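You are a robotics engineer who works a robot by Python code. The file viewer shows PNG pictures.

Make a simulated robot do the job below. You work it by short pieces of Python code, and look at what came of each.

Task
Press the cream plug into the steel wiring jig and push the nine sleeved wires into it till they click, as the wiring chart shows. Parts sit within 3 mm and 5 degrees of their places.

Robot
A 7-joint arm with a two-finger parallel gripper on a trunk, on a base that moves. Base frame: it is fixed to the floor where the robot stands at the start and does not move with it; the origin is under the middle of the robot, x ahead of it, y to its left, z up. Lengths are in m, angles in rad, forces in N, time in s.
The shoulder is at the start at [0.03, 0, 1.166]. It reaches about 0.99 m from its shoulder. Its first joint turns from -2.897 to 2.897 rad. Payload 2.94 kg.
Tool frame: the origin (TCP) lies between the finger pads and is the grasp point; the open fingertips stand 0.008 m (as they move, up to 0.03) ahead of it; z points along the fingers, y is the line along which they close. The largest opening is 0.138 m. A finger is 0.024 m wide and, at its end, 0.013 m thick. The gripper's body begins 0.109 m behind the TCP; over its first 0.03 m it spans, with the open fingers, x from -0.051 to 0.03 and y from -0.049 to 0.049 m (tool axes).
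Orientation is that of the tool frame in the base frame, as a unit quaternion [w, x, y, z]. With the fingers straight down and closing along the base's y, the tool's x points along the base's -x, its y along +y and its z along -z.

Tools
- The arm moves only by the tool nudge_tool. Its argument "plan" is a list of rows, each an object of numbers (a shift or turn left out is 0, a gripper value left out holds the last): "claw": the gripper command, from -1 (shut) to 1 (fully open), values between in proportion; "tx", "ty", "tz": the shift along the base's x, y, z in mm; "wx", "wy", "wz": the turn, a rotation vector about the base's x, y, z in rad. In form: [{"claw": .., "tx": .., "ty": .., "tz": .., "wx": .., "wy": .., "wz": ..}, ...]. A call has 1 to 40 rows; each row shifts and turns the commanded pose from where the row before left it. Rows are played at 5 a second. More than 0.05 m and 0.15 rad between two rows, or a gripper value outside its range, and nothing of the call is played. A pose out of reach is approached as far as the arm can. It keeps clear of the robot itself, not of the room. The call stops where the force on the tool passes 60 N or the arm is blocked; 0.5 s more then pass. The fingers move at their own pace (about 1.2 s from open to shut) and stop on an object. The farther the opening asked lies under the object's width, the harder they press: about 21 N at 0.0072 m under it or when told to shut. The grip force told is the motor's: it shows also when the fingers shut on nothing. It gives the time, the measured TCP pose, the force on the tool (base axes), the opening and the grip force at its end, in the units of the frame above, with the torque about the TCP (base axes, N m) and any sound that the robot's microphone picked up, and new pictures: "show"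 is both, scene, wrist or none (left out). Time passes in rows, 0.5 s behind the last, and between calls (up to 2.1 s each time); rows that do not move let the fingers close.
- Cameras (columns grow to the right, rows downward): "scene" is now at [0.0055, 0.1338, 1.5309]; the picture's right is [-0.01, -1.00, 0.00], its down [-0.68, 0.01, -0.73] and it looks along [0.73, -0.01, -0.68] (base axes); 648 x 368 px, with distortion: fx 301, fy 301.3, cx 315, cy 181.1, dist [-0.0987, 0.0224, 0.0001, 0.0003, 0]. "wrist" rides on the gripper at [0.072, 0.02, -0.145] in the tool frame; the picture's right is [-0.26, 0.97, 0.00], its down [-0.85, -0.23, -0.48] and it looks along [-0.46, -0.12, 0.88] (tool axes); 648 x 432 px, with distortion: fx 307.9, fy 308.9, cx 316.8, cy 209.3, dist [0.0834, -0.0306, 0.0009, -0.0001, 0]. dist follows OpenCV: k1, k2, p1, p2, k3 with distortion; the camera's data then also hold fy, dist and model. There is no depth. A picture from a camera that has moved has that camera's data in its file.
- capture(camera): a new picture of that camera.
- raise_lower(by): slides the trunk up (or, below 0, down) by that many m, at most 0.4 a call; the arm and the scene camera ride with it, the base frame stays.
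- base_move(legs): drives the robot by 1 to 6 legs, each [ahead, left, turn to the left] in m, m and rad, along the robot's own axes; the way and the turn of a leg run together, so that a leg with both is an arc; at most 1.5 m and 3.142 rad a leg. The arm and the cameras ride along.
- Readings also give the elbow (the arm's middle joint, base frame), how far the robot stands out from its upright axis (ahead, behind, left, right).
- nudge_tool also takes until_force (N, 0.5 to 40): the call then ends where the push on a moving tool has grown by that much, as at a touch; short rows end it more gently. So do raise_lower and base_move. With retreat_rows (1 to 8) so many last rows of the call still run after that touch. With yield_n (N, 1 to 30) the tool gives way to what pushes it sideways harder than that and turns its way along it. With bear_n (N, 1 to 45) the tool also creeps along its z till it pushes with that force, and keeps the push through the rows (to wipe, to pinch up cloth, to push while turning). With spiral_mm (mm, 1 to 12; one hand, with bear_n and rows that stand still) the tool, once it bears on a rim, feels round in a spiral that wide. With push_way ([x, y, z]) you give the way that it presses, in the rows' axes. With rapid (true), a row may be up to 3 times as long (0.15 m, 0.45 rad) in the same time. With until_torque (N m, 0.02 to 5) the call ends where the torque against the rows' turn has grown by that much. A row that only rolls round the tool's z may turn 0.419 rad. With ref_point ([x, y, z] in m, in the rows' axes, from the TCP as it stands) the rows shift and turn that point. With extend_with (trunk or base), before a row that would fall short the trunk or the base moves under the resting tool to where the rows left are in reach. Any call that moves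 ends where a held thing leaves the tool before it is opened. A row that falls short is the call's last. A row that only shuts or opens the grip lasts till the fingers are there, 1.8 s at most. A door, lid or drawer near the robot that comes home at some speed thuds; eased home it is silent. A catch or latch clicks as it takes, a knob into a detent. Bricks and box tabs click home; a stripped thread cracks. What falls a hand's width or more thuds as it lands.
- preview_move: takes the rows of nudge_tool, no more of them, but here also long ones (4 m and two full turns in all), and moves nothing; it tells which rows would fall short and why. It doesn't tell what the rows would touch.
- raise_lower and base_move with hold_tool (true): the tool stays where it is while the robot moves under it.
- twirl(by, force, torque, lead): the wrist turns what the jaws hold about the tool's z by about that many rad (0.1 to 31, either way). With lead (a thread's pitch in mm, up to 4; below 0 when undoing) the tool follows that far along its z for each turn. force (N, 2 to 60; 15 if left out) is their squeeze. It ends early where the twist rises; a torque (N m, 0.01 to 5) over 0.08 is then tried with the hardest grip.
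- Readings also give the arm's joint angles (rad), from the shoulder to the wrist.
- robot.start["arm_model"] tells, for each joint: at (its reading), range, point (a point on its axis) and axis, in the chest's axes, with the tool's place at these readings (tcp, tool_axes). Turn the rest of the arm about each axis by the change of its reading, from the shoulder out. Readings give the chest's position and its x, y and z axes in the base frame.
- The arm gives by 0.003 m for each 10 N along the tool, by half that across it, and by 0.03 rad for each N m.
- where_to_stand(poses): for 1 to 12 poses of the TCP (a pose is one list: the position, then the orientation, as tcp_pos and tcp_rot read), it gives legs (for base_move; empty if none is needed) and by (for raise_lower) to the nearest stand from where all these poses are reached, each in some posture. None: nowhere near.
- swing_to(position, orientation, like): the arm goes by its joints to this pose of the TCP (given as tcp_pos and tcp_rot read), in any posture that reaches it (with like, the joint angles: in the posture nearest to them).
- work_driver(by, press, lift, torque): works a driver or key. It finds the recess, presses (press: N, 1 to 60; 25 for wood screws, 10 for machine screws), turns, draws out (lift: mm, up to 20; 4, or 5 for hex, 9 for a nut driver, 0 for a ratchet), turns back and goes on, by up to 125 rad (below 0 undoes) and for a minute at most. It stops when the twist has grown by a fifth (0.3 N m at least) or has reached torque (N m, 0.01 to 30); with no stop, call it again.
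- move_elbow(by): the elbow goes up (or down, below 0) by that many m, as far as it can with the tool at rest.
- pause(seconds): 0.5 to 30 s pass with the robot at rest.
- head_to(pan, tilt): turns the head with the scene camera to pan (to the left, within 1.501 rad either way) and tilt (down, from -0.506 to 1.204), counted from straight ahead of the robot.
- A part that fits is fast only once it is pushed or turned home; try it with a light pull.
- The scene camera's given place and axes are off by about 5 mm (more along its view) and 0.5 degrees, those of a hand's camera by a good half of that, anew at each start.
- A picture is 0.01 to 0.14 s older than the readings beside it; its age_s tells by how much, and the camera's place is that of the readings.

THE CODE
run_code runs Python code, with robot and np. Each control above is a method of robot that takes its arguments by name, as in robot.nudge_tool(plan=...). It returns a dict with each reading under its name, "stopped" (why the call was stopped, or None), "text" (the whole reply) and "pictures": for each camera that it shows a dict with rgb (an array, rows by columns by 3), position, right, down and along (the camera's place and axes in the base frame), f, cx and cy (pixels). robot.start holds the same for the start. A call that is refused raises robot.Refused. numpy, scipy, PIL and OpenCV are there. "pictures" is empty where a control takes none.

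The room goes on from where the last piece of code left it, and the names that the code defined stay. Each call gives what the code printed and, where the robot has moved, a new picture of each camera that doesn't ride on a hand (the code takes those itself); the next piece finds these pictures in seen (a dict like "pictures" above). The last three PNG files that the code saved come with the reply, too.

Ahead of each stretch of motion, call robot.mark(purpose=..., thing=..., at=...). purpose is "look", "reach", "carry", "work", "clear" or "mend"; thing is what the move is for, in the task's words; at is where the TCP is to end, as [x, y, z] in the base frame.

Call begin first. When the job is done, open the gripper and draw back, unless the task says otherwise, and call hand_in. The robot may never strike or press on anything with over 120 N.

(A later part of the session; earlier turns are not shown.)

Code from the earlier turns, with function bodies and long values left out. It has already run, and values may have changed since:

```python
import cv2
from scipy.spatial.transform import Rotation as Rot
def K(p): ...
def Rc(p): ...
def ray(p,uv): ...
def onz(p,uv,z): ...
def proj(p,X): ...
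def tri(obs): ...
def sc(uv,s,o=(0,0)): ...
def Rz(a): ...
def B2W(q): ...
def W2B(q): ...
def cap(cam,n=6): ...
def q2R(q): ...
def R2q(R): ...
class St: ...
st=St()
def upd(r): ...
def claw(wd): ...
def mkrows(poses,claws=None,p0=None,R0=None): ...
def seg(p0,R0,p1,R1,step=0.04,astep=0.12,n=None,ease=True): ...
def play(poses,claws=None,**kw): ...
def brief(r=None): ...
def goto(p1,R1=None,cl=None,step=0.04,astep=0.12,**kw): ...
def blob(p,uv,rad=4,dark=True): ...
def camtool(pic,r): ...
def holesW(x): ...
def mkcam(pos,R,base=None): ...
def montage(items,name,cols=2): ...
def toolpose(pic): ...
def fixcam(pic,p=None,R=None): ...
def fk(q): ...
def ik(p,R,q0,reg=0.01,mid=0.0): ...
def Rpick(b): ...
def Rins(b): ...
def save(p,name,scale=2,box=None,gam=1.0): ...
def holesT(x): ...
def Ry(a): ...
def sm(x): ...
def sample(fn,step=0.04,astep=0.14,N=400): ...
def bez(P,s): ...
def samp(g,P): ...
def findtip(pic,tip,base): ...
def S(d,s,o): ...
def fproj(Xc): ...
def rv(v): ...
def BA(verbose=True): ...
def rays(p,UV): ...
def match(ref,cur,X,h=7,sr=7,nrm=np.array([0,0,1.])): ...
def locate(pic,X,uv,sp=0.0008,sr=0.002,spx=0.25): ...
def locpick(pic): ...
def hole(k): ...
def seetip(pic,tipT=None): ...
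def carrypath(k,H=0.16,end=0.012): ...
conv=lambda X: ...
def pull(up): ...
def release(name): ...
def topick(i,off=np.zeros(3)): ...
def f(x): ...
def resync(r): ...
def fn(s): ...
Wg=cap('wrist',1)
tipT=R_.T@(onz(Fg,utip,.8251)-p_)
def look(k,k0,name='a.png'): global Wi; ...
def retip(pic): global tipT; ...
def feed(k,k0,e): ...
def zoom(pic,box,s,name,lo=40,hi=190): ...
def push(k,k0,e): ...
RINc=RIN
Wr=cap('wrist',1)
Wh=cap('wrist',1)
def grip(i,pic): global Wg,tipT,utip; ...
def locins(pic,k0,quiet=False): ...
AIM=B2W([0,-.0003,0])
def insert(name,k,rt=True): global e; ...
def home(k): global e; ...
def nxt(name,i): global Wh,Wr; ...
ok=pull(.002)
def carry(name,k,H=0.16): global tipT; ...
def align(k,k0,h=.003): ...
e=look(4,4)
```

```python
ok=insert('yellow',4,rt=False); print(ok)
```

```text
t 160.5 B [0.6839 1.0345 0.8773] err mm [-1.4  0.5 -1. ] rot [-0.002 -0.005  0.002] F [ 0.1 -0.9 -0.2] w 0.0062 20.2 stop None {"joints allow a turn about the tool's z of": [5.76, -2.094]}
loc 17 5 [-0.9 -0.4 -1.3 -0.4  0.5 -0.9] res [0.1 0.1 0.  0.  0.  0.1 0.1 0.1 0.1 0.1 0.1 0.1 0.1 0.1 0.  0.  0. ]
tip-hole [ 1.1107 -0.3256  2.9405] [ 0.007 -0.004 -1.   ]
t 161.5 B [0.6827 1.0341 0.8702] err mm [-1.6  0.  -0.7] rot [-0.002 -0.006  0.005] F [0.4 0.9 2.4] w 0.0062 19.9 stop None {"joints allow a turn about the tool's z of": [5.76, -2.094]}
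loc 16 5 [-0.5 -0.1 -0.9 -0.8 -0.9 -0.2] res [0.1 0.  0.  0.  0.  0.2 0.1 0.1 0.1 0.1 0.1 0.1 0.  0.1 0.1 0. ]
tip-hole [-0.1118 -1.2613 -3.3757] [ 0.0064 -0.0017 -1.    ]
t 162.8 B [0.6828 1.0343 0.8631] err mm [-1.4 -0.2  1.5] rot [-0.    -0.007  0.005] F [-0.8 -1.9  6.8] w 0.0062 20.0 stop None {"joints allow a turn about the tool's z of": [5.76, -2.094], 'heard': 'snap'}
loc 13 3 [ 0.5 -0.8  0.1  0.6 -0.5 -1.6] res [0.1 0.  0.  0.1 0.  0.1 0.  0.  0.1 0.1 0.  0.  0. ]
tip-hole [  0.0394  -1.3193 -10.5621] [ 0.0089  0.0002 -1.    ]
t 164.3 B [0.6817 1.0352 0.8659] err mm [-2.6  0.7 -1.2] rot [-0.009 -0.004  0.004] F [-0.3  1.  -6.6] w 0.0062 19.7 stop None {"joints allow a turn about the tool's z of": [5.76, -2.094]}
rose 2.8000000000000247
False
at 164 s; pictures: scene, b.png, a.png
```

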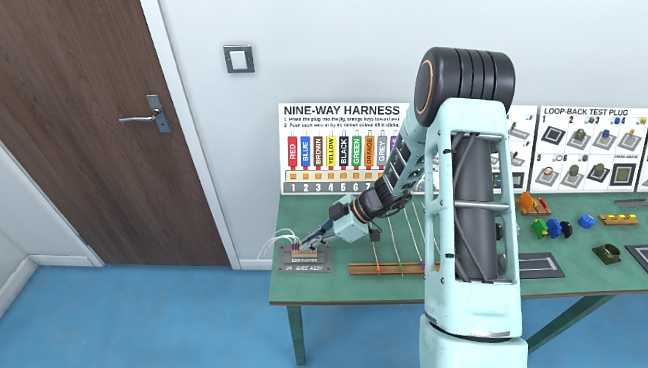

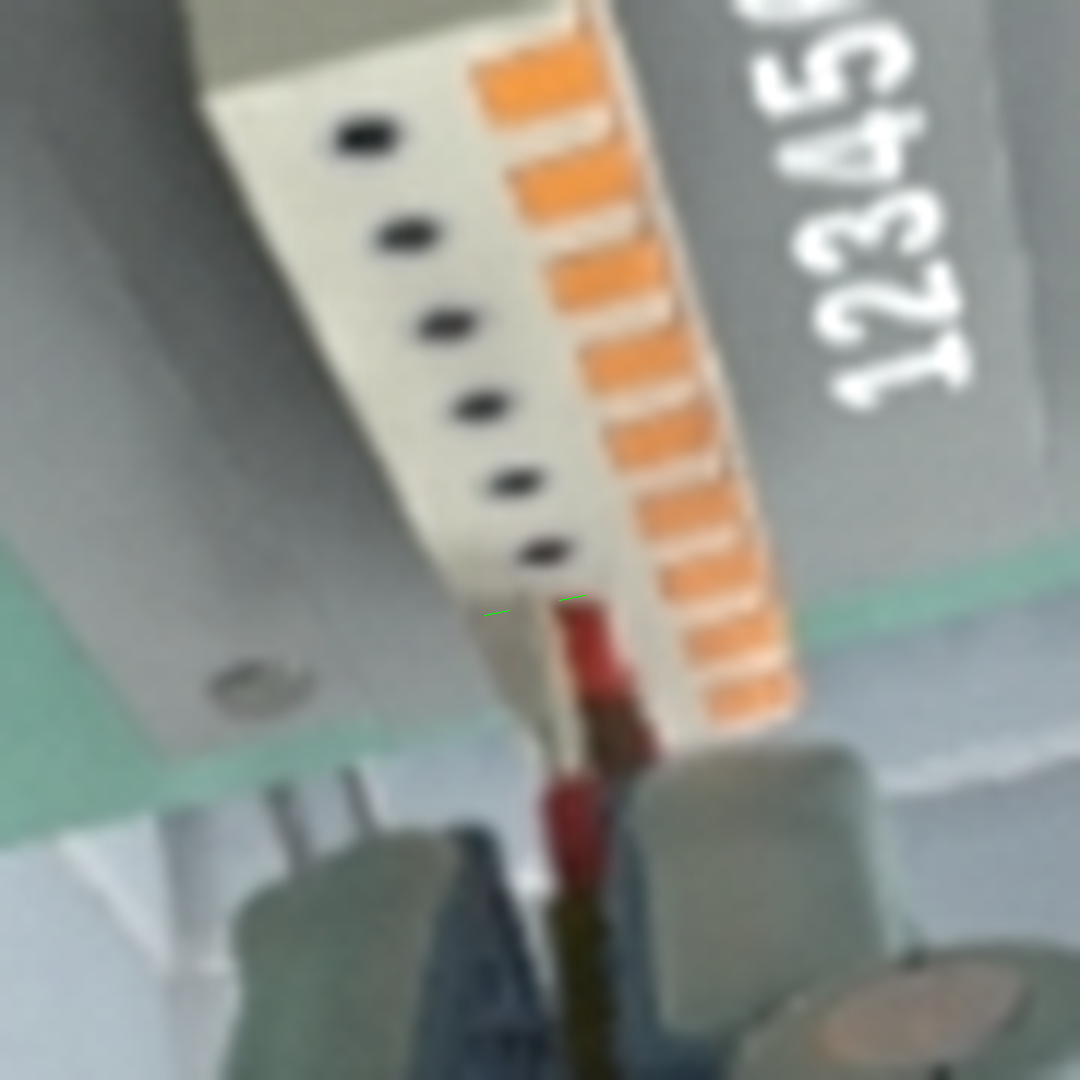

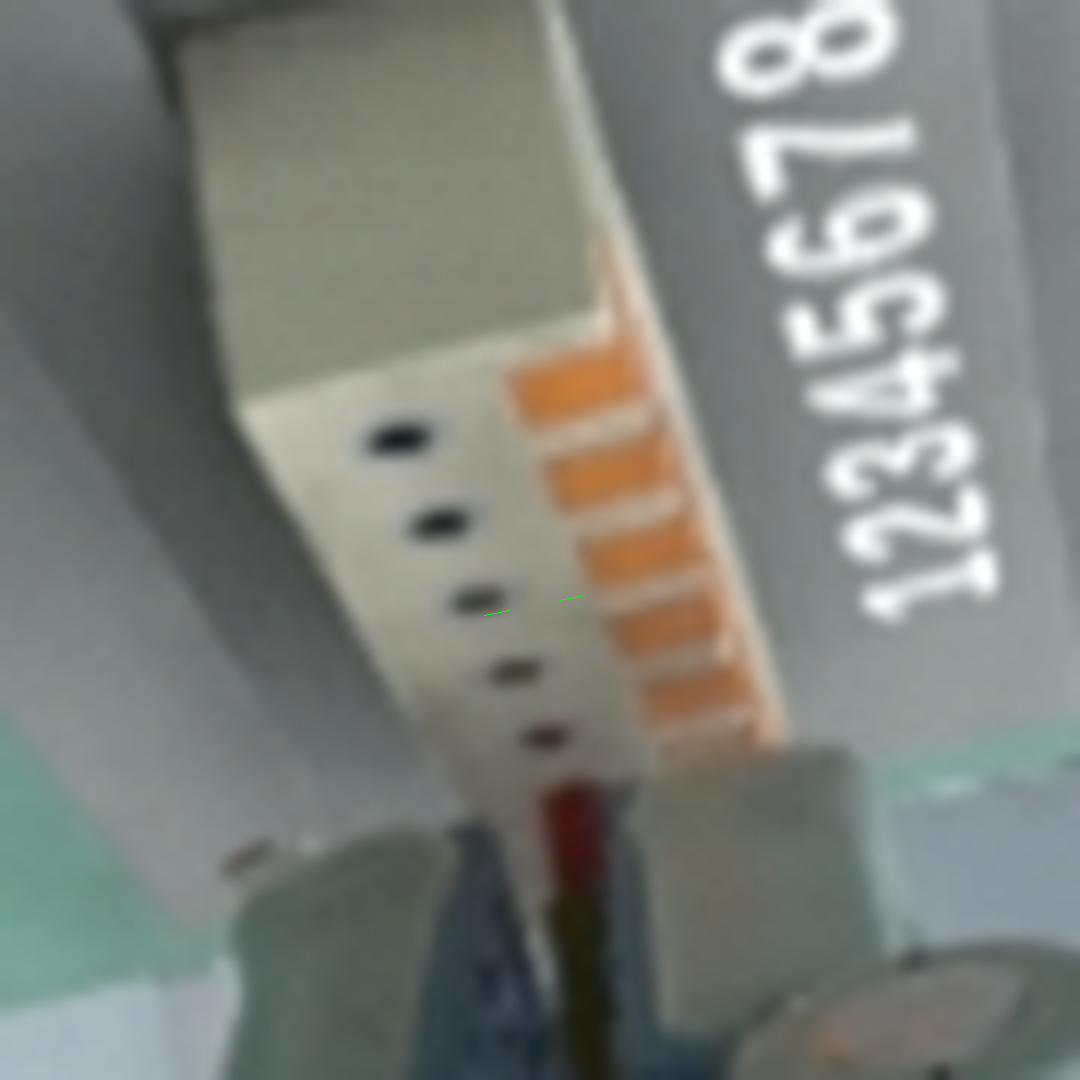

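```python
e=look(4,7)
```

```text
loc 14 3 [-0.1 -0.8 -0.2 -1.3 -0.7 -0.3] res [0.  0.1 0.1 0.1 0.  0.  0.1 0.  0.2 0.1 0.2 0.1 0.  0. ]
tip-hole [ 0.0225 -1.5378 -8.86  ] [ 0.0056 -0.0079 -1.    ]
at 165 s; pictures: a.png
```

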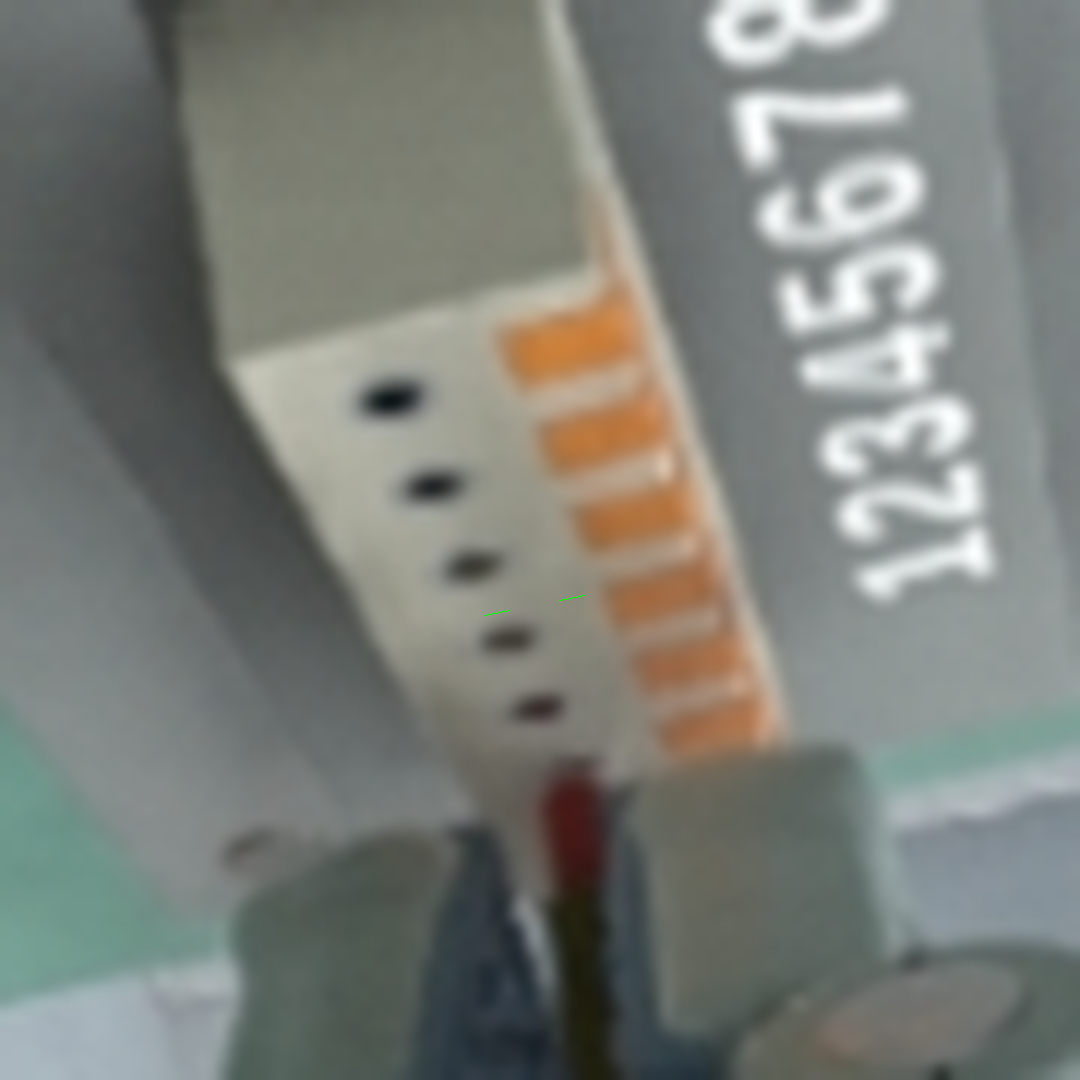

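```python
r=upd(robot.pause(seconds=0.6)); brief(); e=look(4,7)
```

```text
t 165.1 B [0.6817 1.0351 0.8662] err mm [-2.5  0.6 -0.9] rot [-0.007 -0.005  0.002] F [-0.6  1.4 -6.3] w 0.0062 20.4 stop None {'mean force': [0.06, 1.32, -5.83]}
loc 14 3 [-0.  -0.9 -0.2 -1.2 -0.6 -0.4] res [0.  0.1 0.1 0.1 0.  0.  0.1 0.  0.2 0.1 0.2 0.1 0.  0. ]
tip-hole [ 0.0486 -1.5415 -8.8449] [ 0.0052 -0.0076 -1.    ]
at 165 s; pictures: scene, a.png
```

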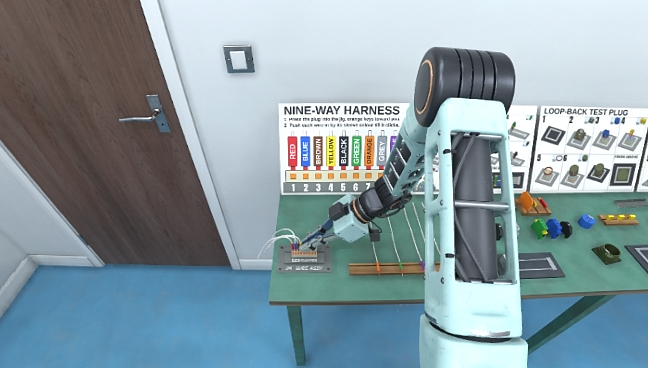

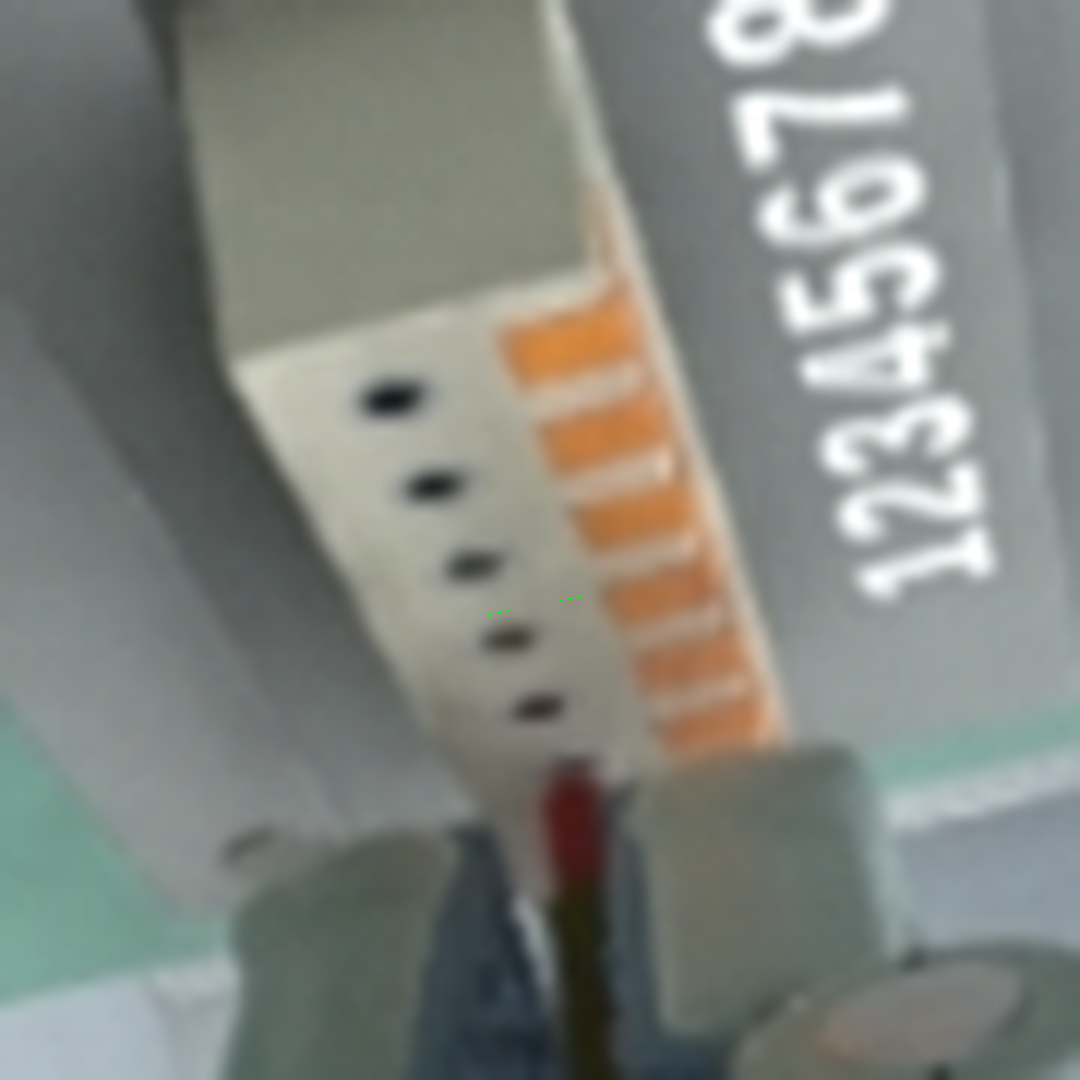

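```python
p1=st.cp.copy(); play([(p1-[0,0,.002*i],st.cR) for i in range(1,4)]); brief(); e=look(4,7,'b.png')
ok=pull(.0042); e=look(4,7)
```

```text
t 166.2 B [0.6826 1.0341 0.8636] err mm [-1.6 -0.4  2.5] rot [ 0.002 -0.008  0.003] F [-1.6 -1.3  7.5] w 0.0062 20.1 stop None {"joints allow a turn about the tool's z of": [5.76, -2.094]}
loc 13 3 [-0.4 -0.6 -0.1 -1.7 -0.5 -0.8] res [0.1 0.  0.1 0.  0.  0.1 0.1 0.1 0.2 0.3 0.  0.  0. ]
tip-hole [  0.1897  -1.2185 -10.4786] [ 0.0072  0.0022 -1.    ]
t 166.7 B [0.6826 1.0343 0.8637] err mm [-1.6 -0.2 -1.6] rot [-0.002 -0.005  0.002] F [-0.3  0.3 -0.5] w 0.0062 20.2 stop None {"joints allow a turn about the tool's z of": [5.76, -2.094]}
rose 0.09999999999998899
loc 13 3 [ 0.4 -0.8 -0.8  0.1 -1.4 -1.6] res [0.  0.  0.1 0.  0.1 0.1 0.1 0.  0.1 0.2 0.  0.  0.1]
tip-hole [  0.2063  -1.4286 -10.5351] [ 0.0062 -0.0033 -1.    ]
at 167 s; pictures: scene, b.png, a.png
```

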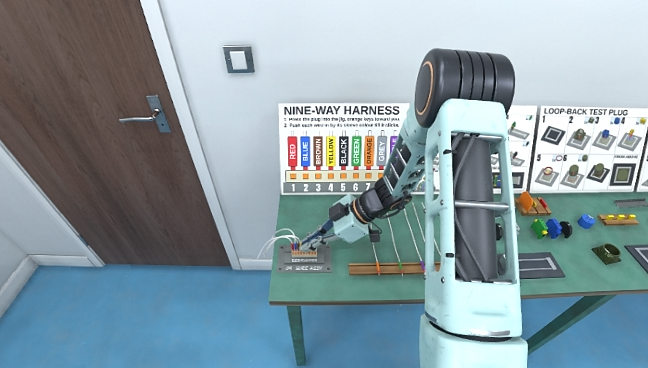

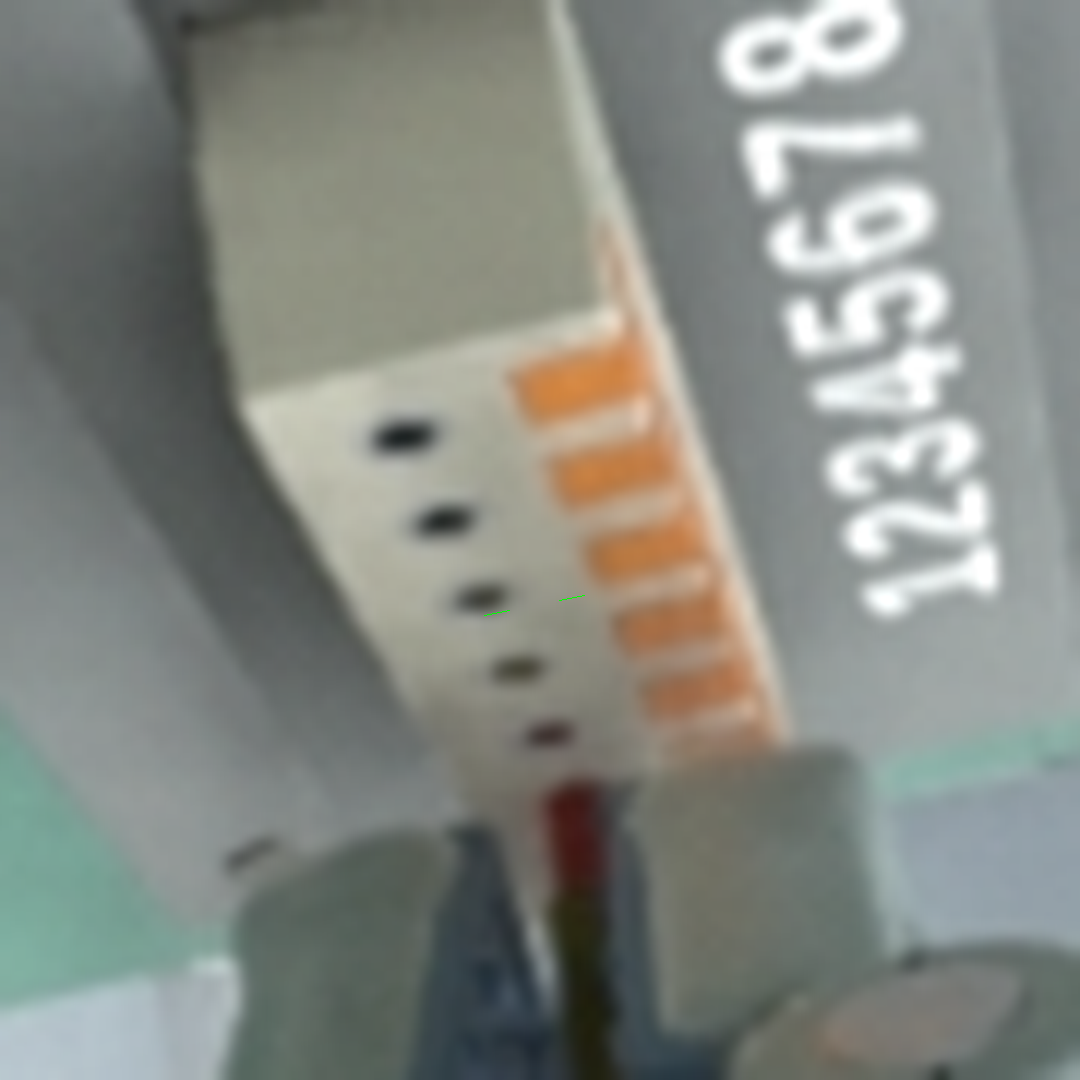

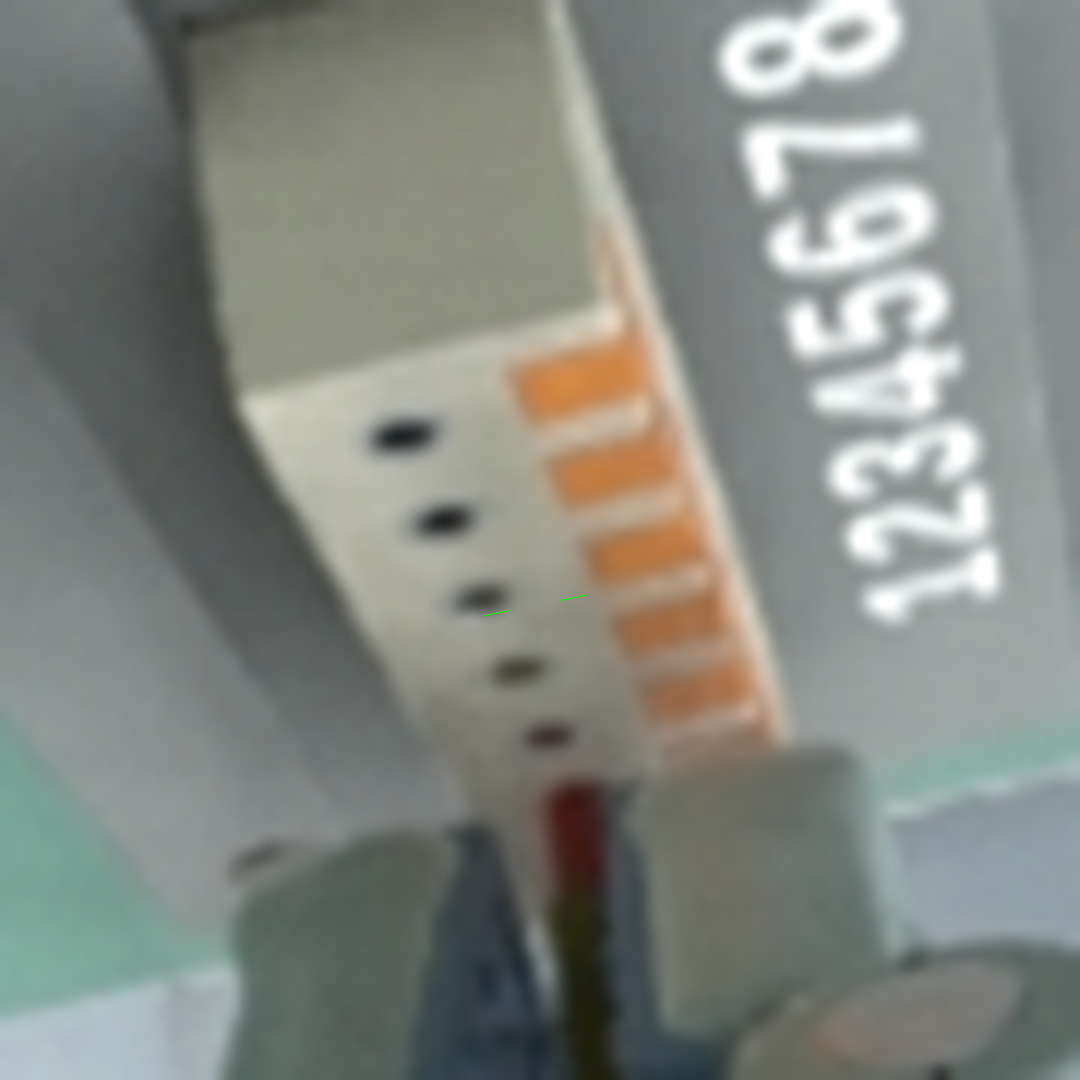

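```python
r=upd(robot.pause(seconds=0.6)); brief(); e=look(4,7)
def seat(pic,k,name):
    p_,R_=locins(pic,k+1); F=fixcam(pic,p_,R_); c=np.round(proj(F,hole(k)+[0,0,.016])[0]).astype(int); box=(c[0]-25,c[1]-40,c[0]+25,c[1]+40)
    save(pic,name,12,box,.7); im=cv2.imread(name); a=np.linspace(0,2*np.pi,40)
    for z,rr in [(0,.0021),(.0066,.003),(.0335,.003)]:
        U=(proj(F,hole(k)+np.c_[rr*np.cos(a),rr*np.sin(a),z+0*a])-box[:2]+.5)*12; cv2.polylines(im,[U.astype(np.int32)],True,(255,255,0),1)
    cv2.imwrite(name,im)
seat(Wr,3,'b.png')
```

```text
t 167.3 B [0.6826 1.0343 0.8637] err mm [-1.6 -0.2 -1.6] rot [-0.006 -0.004  0.005] F [ 0.1 -0.2  0. ] w 0.0062 20.0 stop None {'mean force': [-0.32, 0.68, 0.07]}
loc 13 3 [ 0.5 -0.7 -0.8  0.1 -1.3 -1.4] res [0.  0.  0.1 0.  0.1 0.1 0.1 0.  0.1 0.3 0.  0.  0.1]
tip-hole [  0.1986  -1.3821 -10.5625] [ 0.0061 -0.0046 -1.    ]
loc 17 6 [ 0.3 -0.9  0.2 -0.3 -0.5 -0.8] res [0.  0.  0.  0.1 0.1 0.1 0.1 0.  0.2 0.2 0.3 0.  0.  0.1 0.1 0.1 0. ]
at 167 s; pictures: scene, a.png, b.png
```

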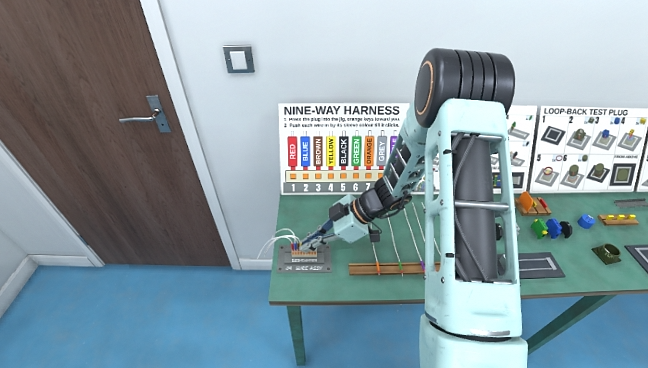

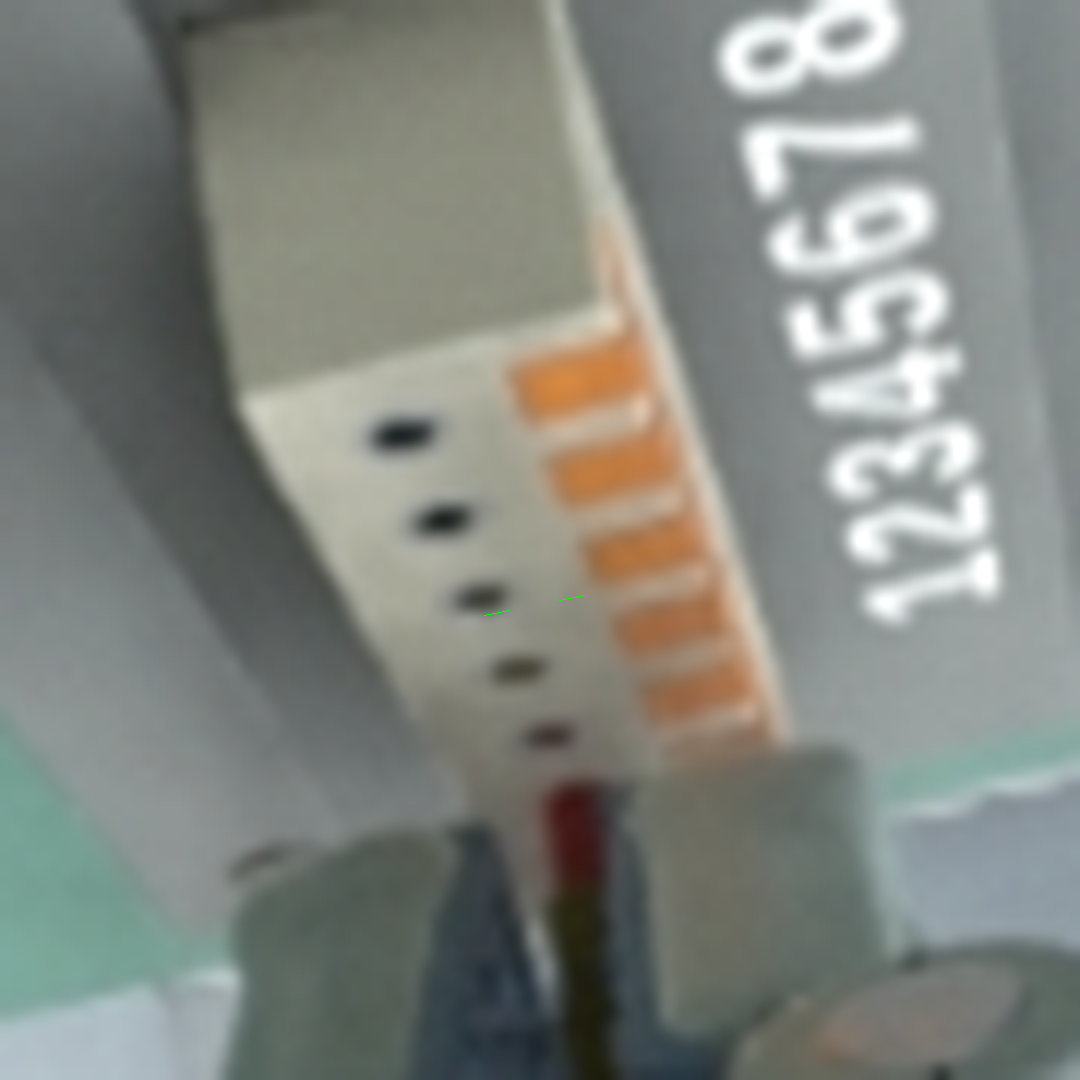

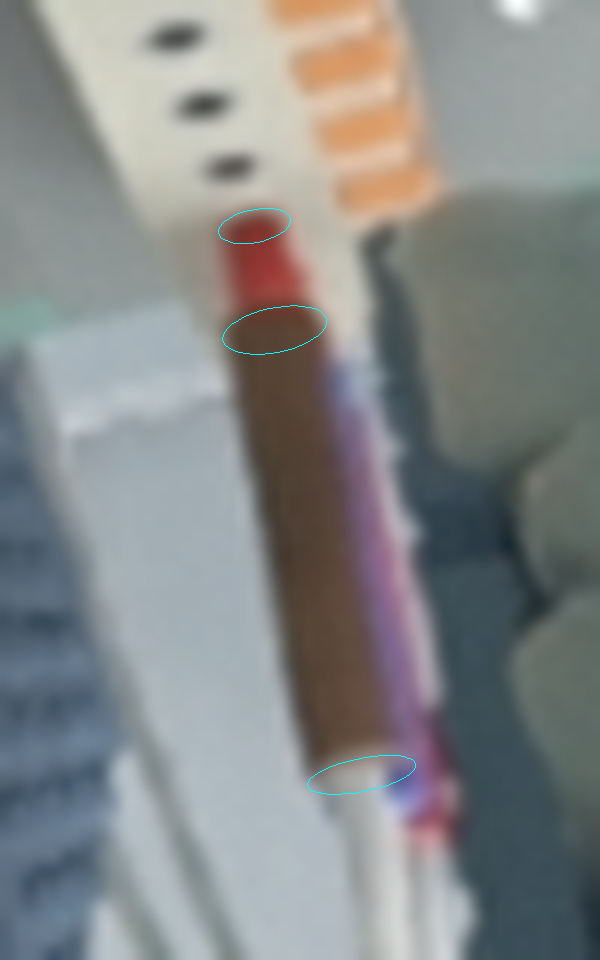

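```python
ok=pull(.0026); e=look(4,7); print(ok)
```

```text
t 168.1 B [0.6833 1.0353 0.8665] err mm [-0.9  0.8 -1.4] rot [-0.012 -0.005  0.002] F [-1.1 -2.2 -6.2] w 0.0062 19.8 stop None {"joints allow a turn about the tool's z of": [5.76, -2.094]}
rose 2.8000000000000247
loc 14 3 [ 0.2 -0.  -0.3 -0.7 -0.5 -1.3] res [0.  0.1 0.  0.  0.  0.2 0.2 0.1 0.1 0.1 0.1 0.1 0.  0. ]
tip-hole [ 0.3511 -1.4479 -9.4447] [ 0.0056 -0.0118 -0.9999]
False
at 168 s; pictures: scene, a.png
```

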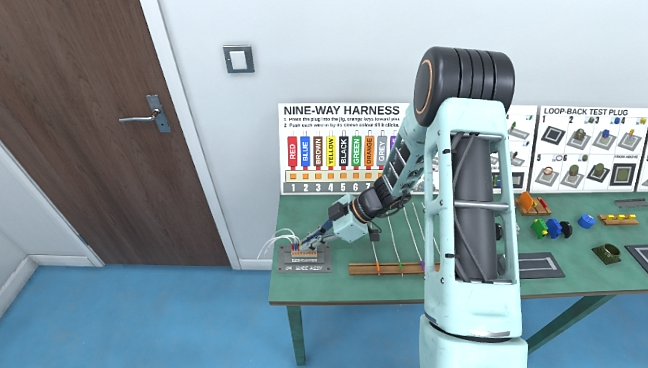

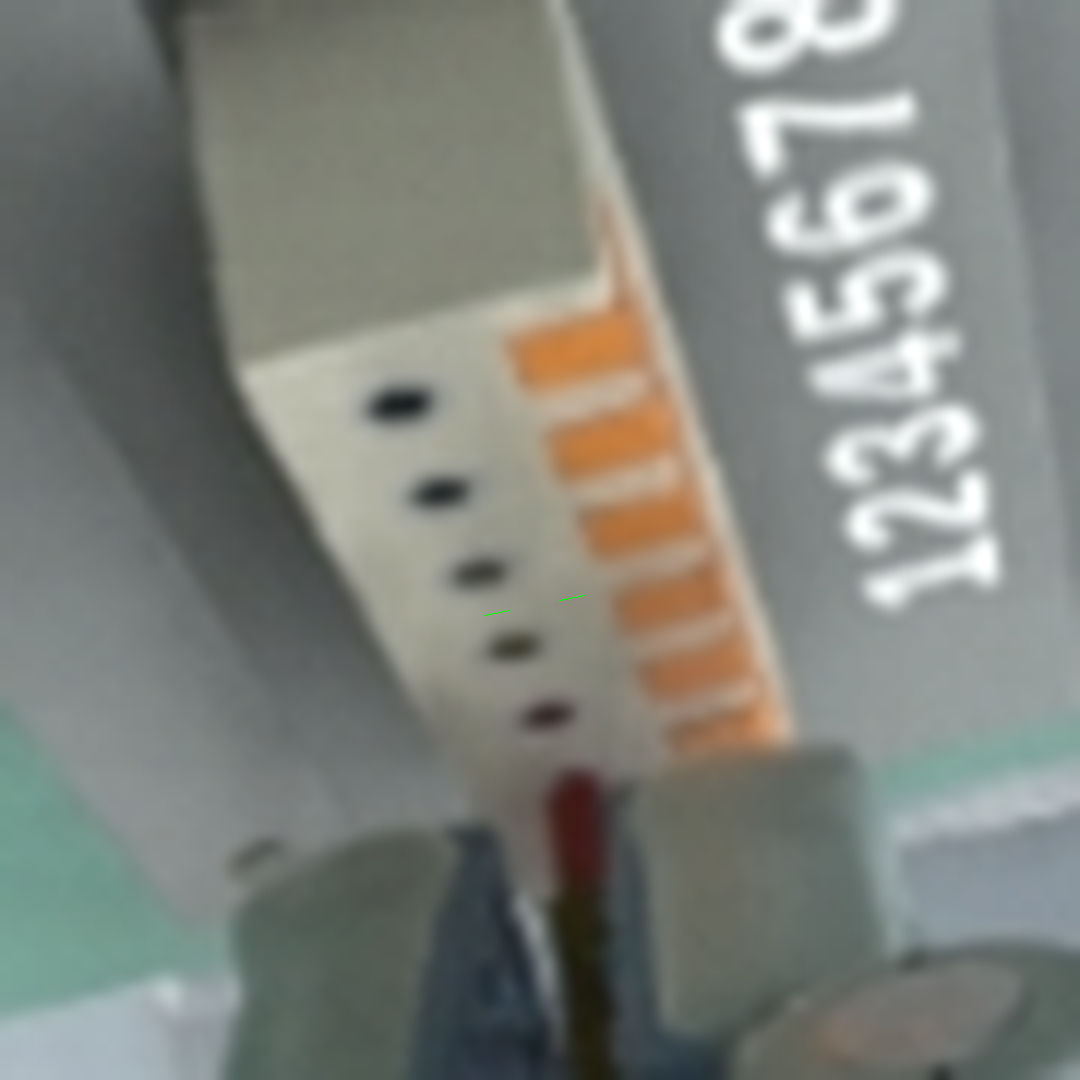

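```python
robot.mark(purpose='mend',thing='yellow wire',at=list(hole(4)-RINc@tipT+[0,0,.003]))
p1=st.cp.copy(); play([(p1+[0,0,.0021*i],st.cR) for i in range(1,6)],until_force=3.5); brief(); e=look(4,6)
```

```text
t 169.5 B [0.6832 1.0351 0.8791] err mm [-1.1  0.6  0.7] rot [-0.004 -0.005  0.004] F [ 0.2 -0.2 -0.1] w 0.0062 19.9 stop None {"joints allow a turn about the tool's z of": [5.76, -2.094], 'heard': 'pop'}
loc 16 4 [-0.2 -0.8  0.3  0.8  0.  -1.9] res [0.2 0.1 0.  0.  0.  0.  0.1 0.  0.2 0.1 0.  0.1 0.  0.  0.  0.1]
tip-hole [-0.067  -0.1699  3.9327] [ 0.0069 -0.0037 -1.    ]
at 170 s; pictures: scene, a.png
```

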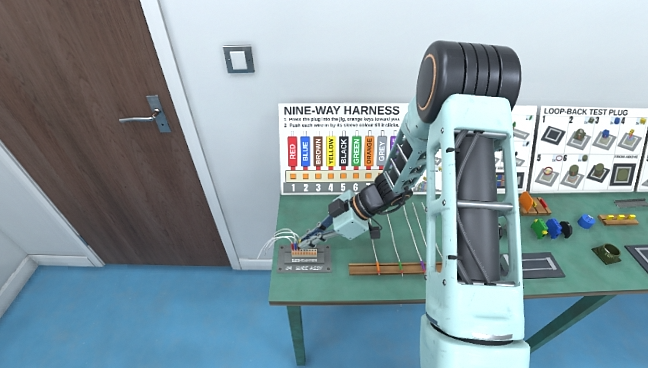

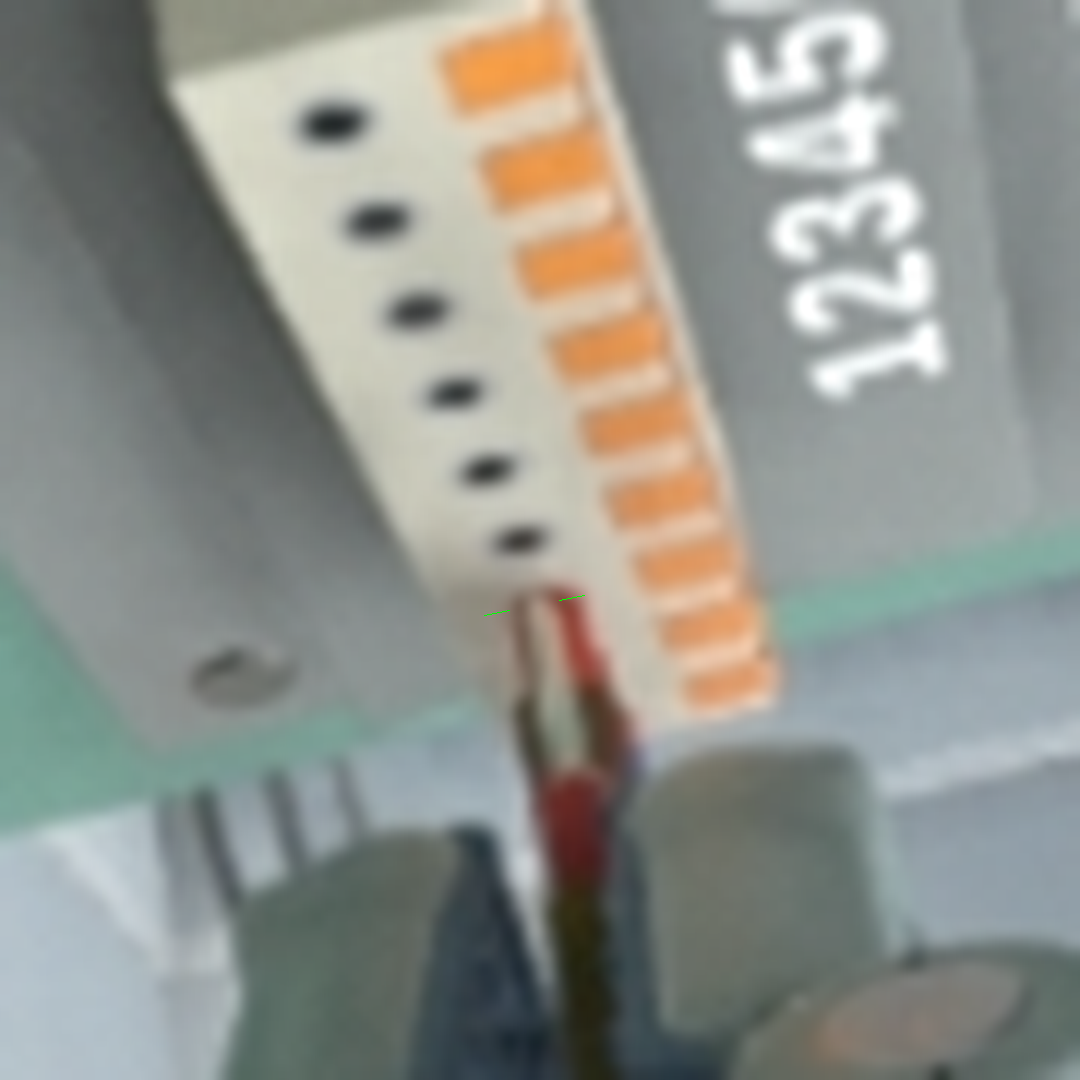

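```python
def lightpull(k):
    global e
    p1=st.cp+[0,0,max(st.r['force'][2],0)*.00033+.0009]; play([(p1,st.cR)]*2); brief()
    for _ in range(2):
        if st.r['force'][2]>-1.5:
            p1=st.cp+[0,0,(st.r['force'][2]+3.3)*.0003]; play([(p1,st.cR)]*2); brief()
    e=look(k,k+3); return st.r['force'][2]<-1.2 and e[2]<-.0098 and 'heard' not in st.r
def home(k):
    global e
    hd,e=push(k,k+3,e)
    if not hd: print('NO CLICK'); return False
    return lightpull(k)
robot.mark(purpose='work',thing='yellow wire',at=list(hole(4)-RINc@tipT-[0,0,.01]))
e=feed(4,5,e-B2W([0,-.001,0]))
if e[2]<-.0017: ok=home(4); print(ok)
```

```text
t 170.4 B [0.6834 1.0339 0.8708] err mm [-0.9  0.3  0.8] rot [ 0.    -0.007  0.003] F [-0.5 -0.4  3.1] w 0.0062 20.6 stop None {"joints allow a turn about the tool's z of": [5.76, -2.094]}
loc 16 5 [-0.2 -1.4 -0.7 -0.1 -0.2 -0.4] res [0.1 0.  0.  0.  0.1 0.  0.1 0.  0.2 0.1 0.  0.1 0.  0.1 0.  0.1]
tip-hole [ 0.1131 -2.1926 -3.3688] [ 0.0062 -0.0018 -1.    ]
t 173.0 B [0.683  1.0336 0.8629] err mm [-1.4 -0.5  2.1] rot [ 0.002 -0.007  0.005] F [-0.5  0.1  5.6] w 0.0062 19.9 stop None {"joints allow a turn about the tool's z of": [5.76, -2.094], 'heard': 'snap'}
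loc 12 3 [ 1.3 -0.6  0.6 -1.2 -1.4 -0.2] res [0.1 0.  0.1 0.1 0.1 0.1 0.1 0.1 0.2 0.  0.  0. ]
tip-hole [  0.0206  -1.8812 -10.6428] [ 0.0073  0.0017 -1.    ]
t 173.5 B [0.683  1.0338 0.863 ] err mm [-1.4 -0.3 -0.5] rot [-0.001 -0.009  0.004] F [0.2 0.1 3.2] w 0.0062 20.0 stop None {"joints allow a turn about the tool's z of": [5.76, -2.094]}
t 174.0 B [0.683  1.0339 0.8631] err mm [-1.3 -0.1 -2.4] rot [-0.006 -0.007  0.001] F [-0.1  0.8 -3.1] w 0.0062 19.6 stop None {"joints allow a turn about the tool's z of": [5.76, -2.094]}
loc 13 3 [-0.3 -1.  -0.6 -0.8 -0.5  0.2] res [0.  0.  0.1 0.1 0.  0.2 0.1 0.1 0.1 0.2 0.  0.  0.1]
tip-hole [  0.0244  -2.0205 -10.54  ] [ 0.0063 -0.007  -1.    ]
True
at 174 s; pictures: scene, a.png
```

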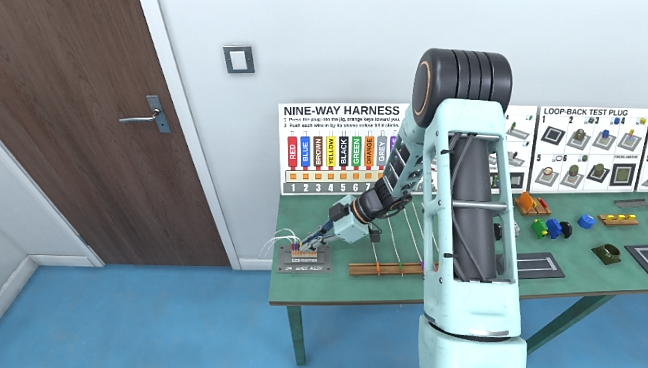

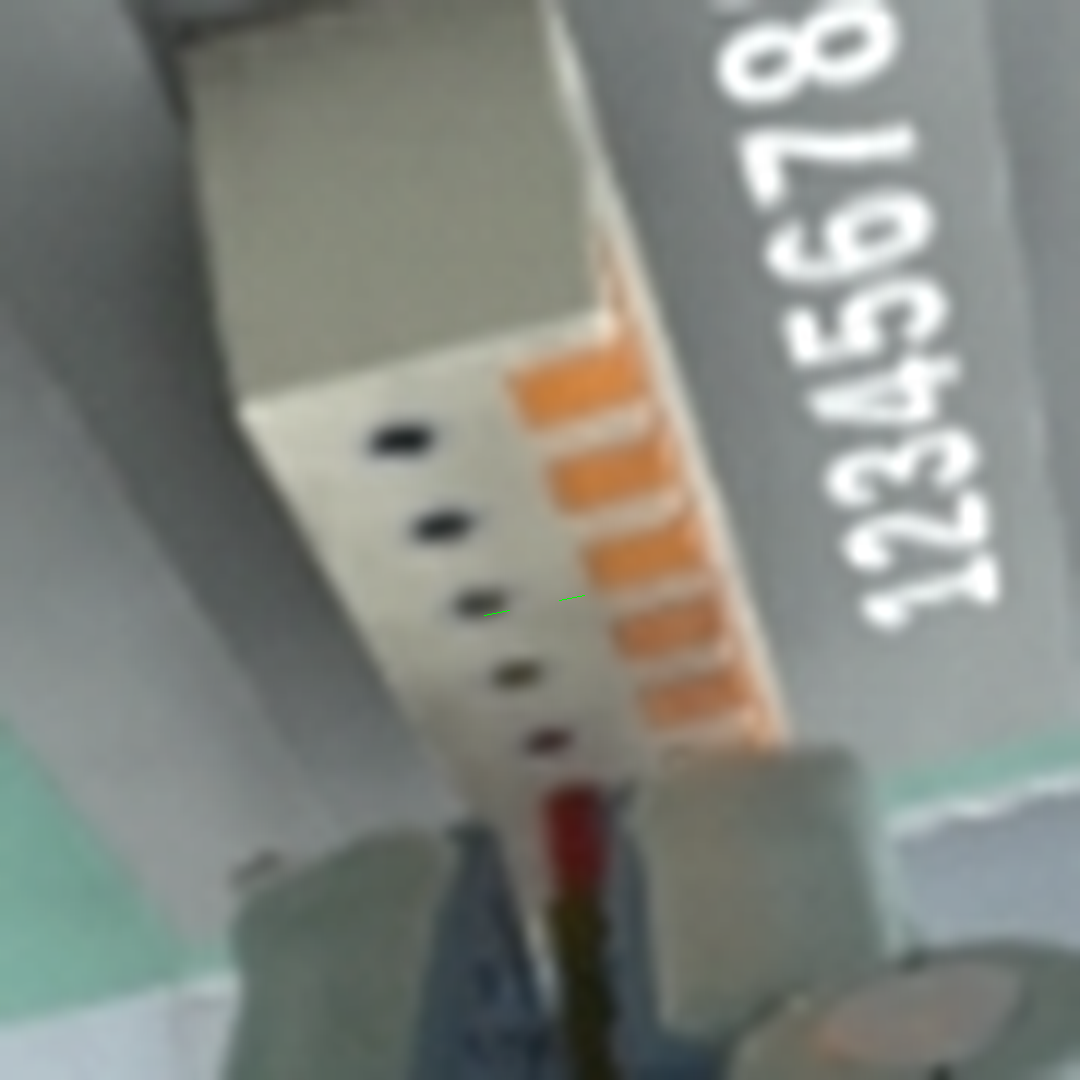

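```python
AIM=B2W([0,-.0008,0])
def nxt(name,k,i):
    global Wr,Wh
    release(name); Wr=cap('wrist',1); seat(Wr,k,'a.png')
    topick(i); Wh=cap('wrist',1); save(Wh,'b.png',2)
    grip(i,Wh); save(Wg,'c.png',6,(250,130,390,250),.8)
nxt('yellow',4,8)
```

```text
t 175.7 B [0.6823 1.0161 0.877 ] err mm [-2.  -0.3 -0.5] rot [-0.006 -0.007  0.001] F [ 0.2 -0.1  0.4] w 0.0179 0.0 stop None {"joints allow a turn about the tool's z of": [5.76, -2.094]}
loc 16 5 [-0.5  0.1 -0.7 -1.  -0.8 -1.4] res [0.1 0.1 0.  0.1 0.1 0.  0.2 0.2 0.2 0.2 0.1 0.1 0.1 0.1 0.  0.1]
t 179.9 B [0.6665 0.6636 0.8486] err mm [-1.8 -0.1 -0. ] rot [0.006 0.003 0.001] F [-0.2 -0.4 -0.6] w 0.0179 0.0 stop None {"joints allow a turn about the tool's z of": [3.84, -2.793]}
[0.035, 1.457, -0.78, 0.871, 0.447, 1.733, -0.602]
loc 5 [ 0.7  1.1 -0.  -0.7  0.3 -1.9] res [0.3 0.2 0.2 0.3 0.4]
wire moved [-0.2783  0.2539  0.    ]
t 181.1 B [0.6544 0.6624 0.8328] err mm [-2.4 -0.3 -0.8] rot [0.01  0.006 0.002] F [ 0.  -0.3  0. ] w 0.0179 0.0 stop None {"joints allow a turn about the tool's z of": [3.84, -2.793]}
loc 4 [-0.5  0.6 -0.2 -0.6  0.3 -0. ] res [0.2 0.2 0.2 0.2]
tip err [-0.1082 -0.4548  1.268 ]
t 181.9 B [0.6543 0.6615 0.8336] err mm [-2.4 -0.8 -1.1] rot [0.01  0.006 0.002] F [0.1 0.7 0.8] w 0.0061 19.6 stop None {"joints allow a turn about the tool's z of": [3.84, -2.793]}
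loc 3 [-0.8  0.6  0.1 -0.4  0.4 -0.5] res [0.1 0.1 0. ]
grip: along, side, deeper [-0.22  0.11  0.86] [309.0891 150.8411]
at 182 s; pictures: scene, a.png, b.png, c.png
```

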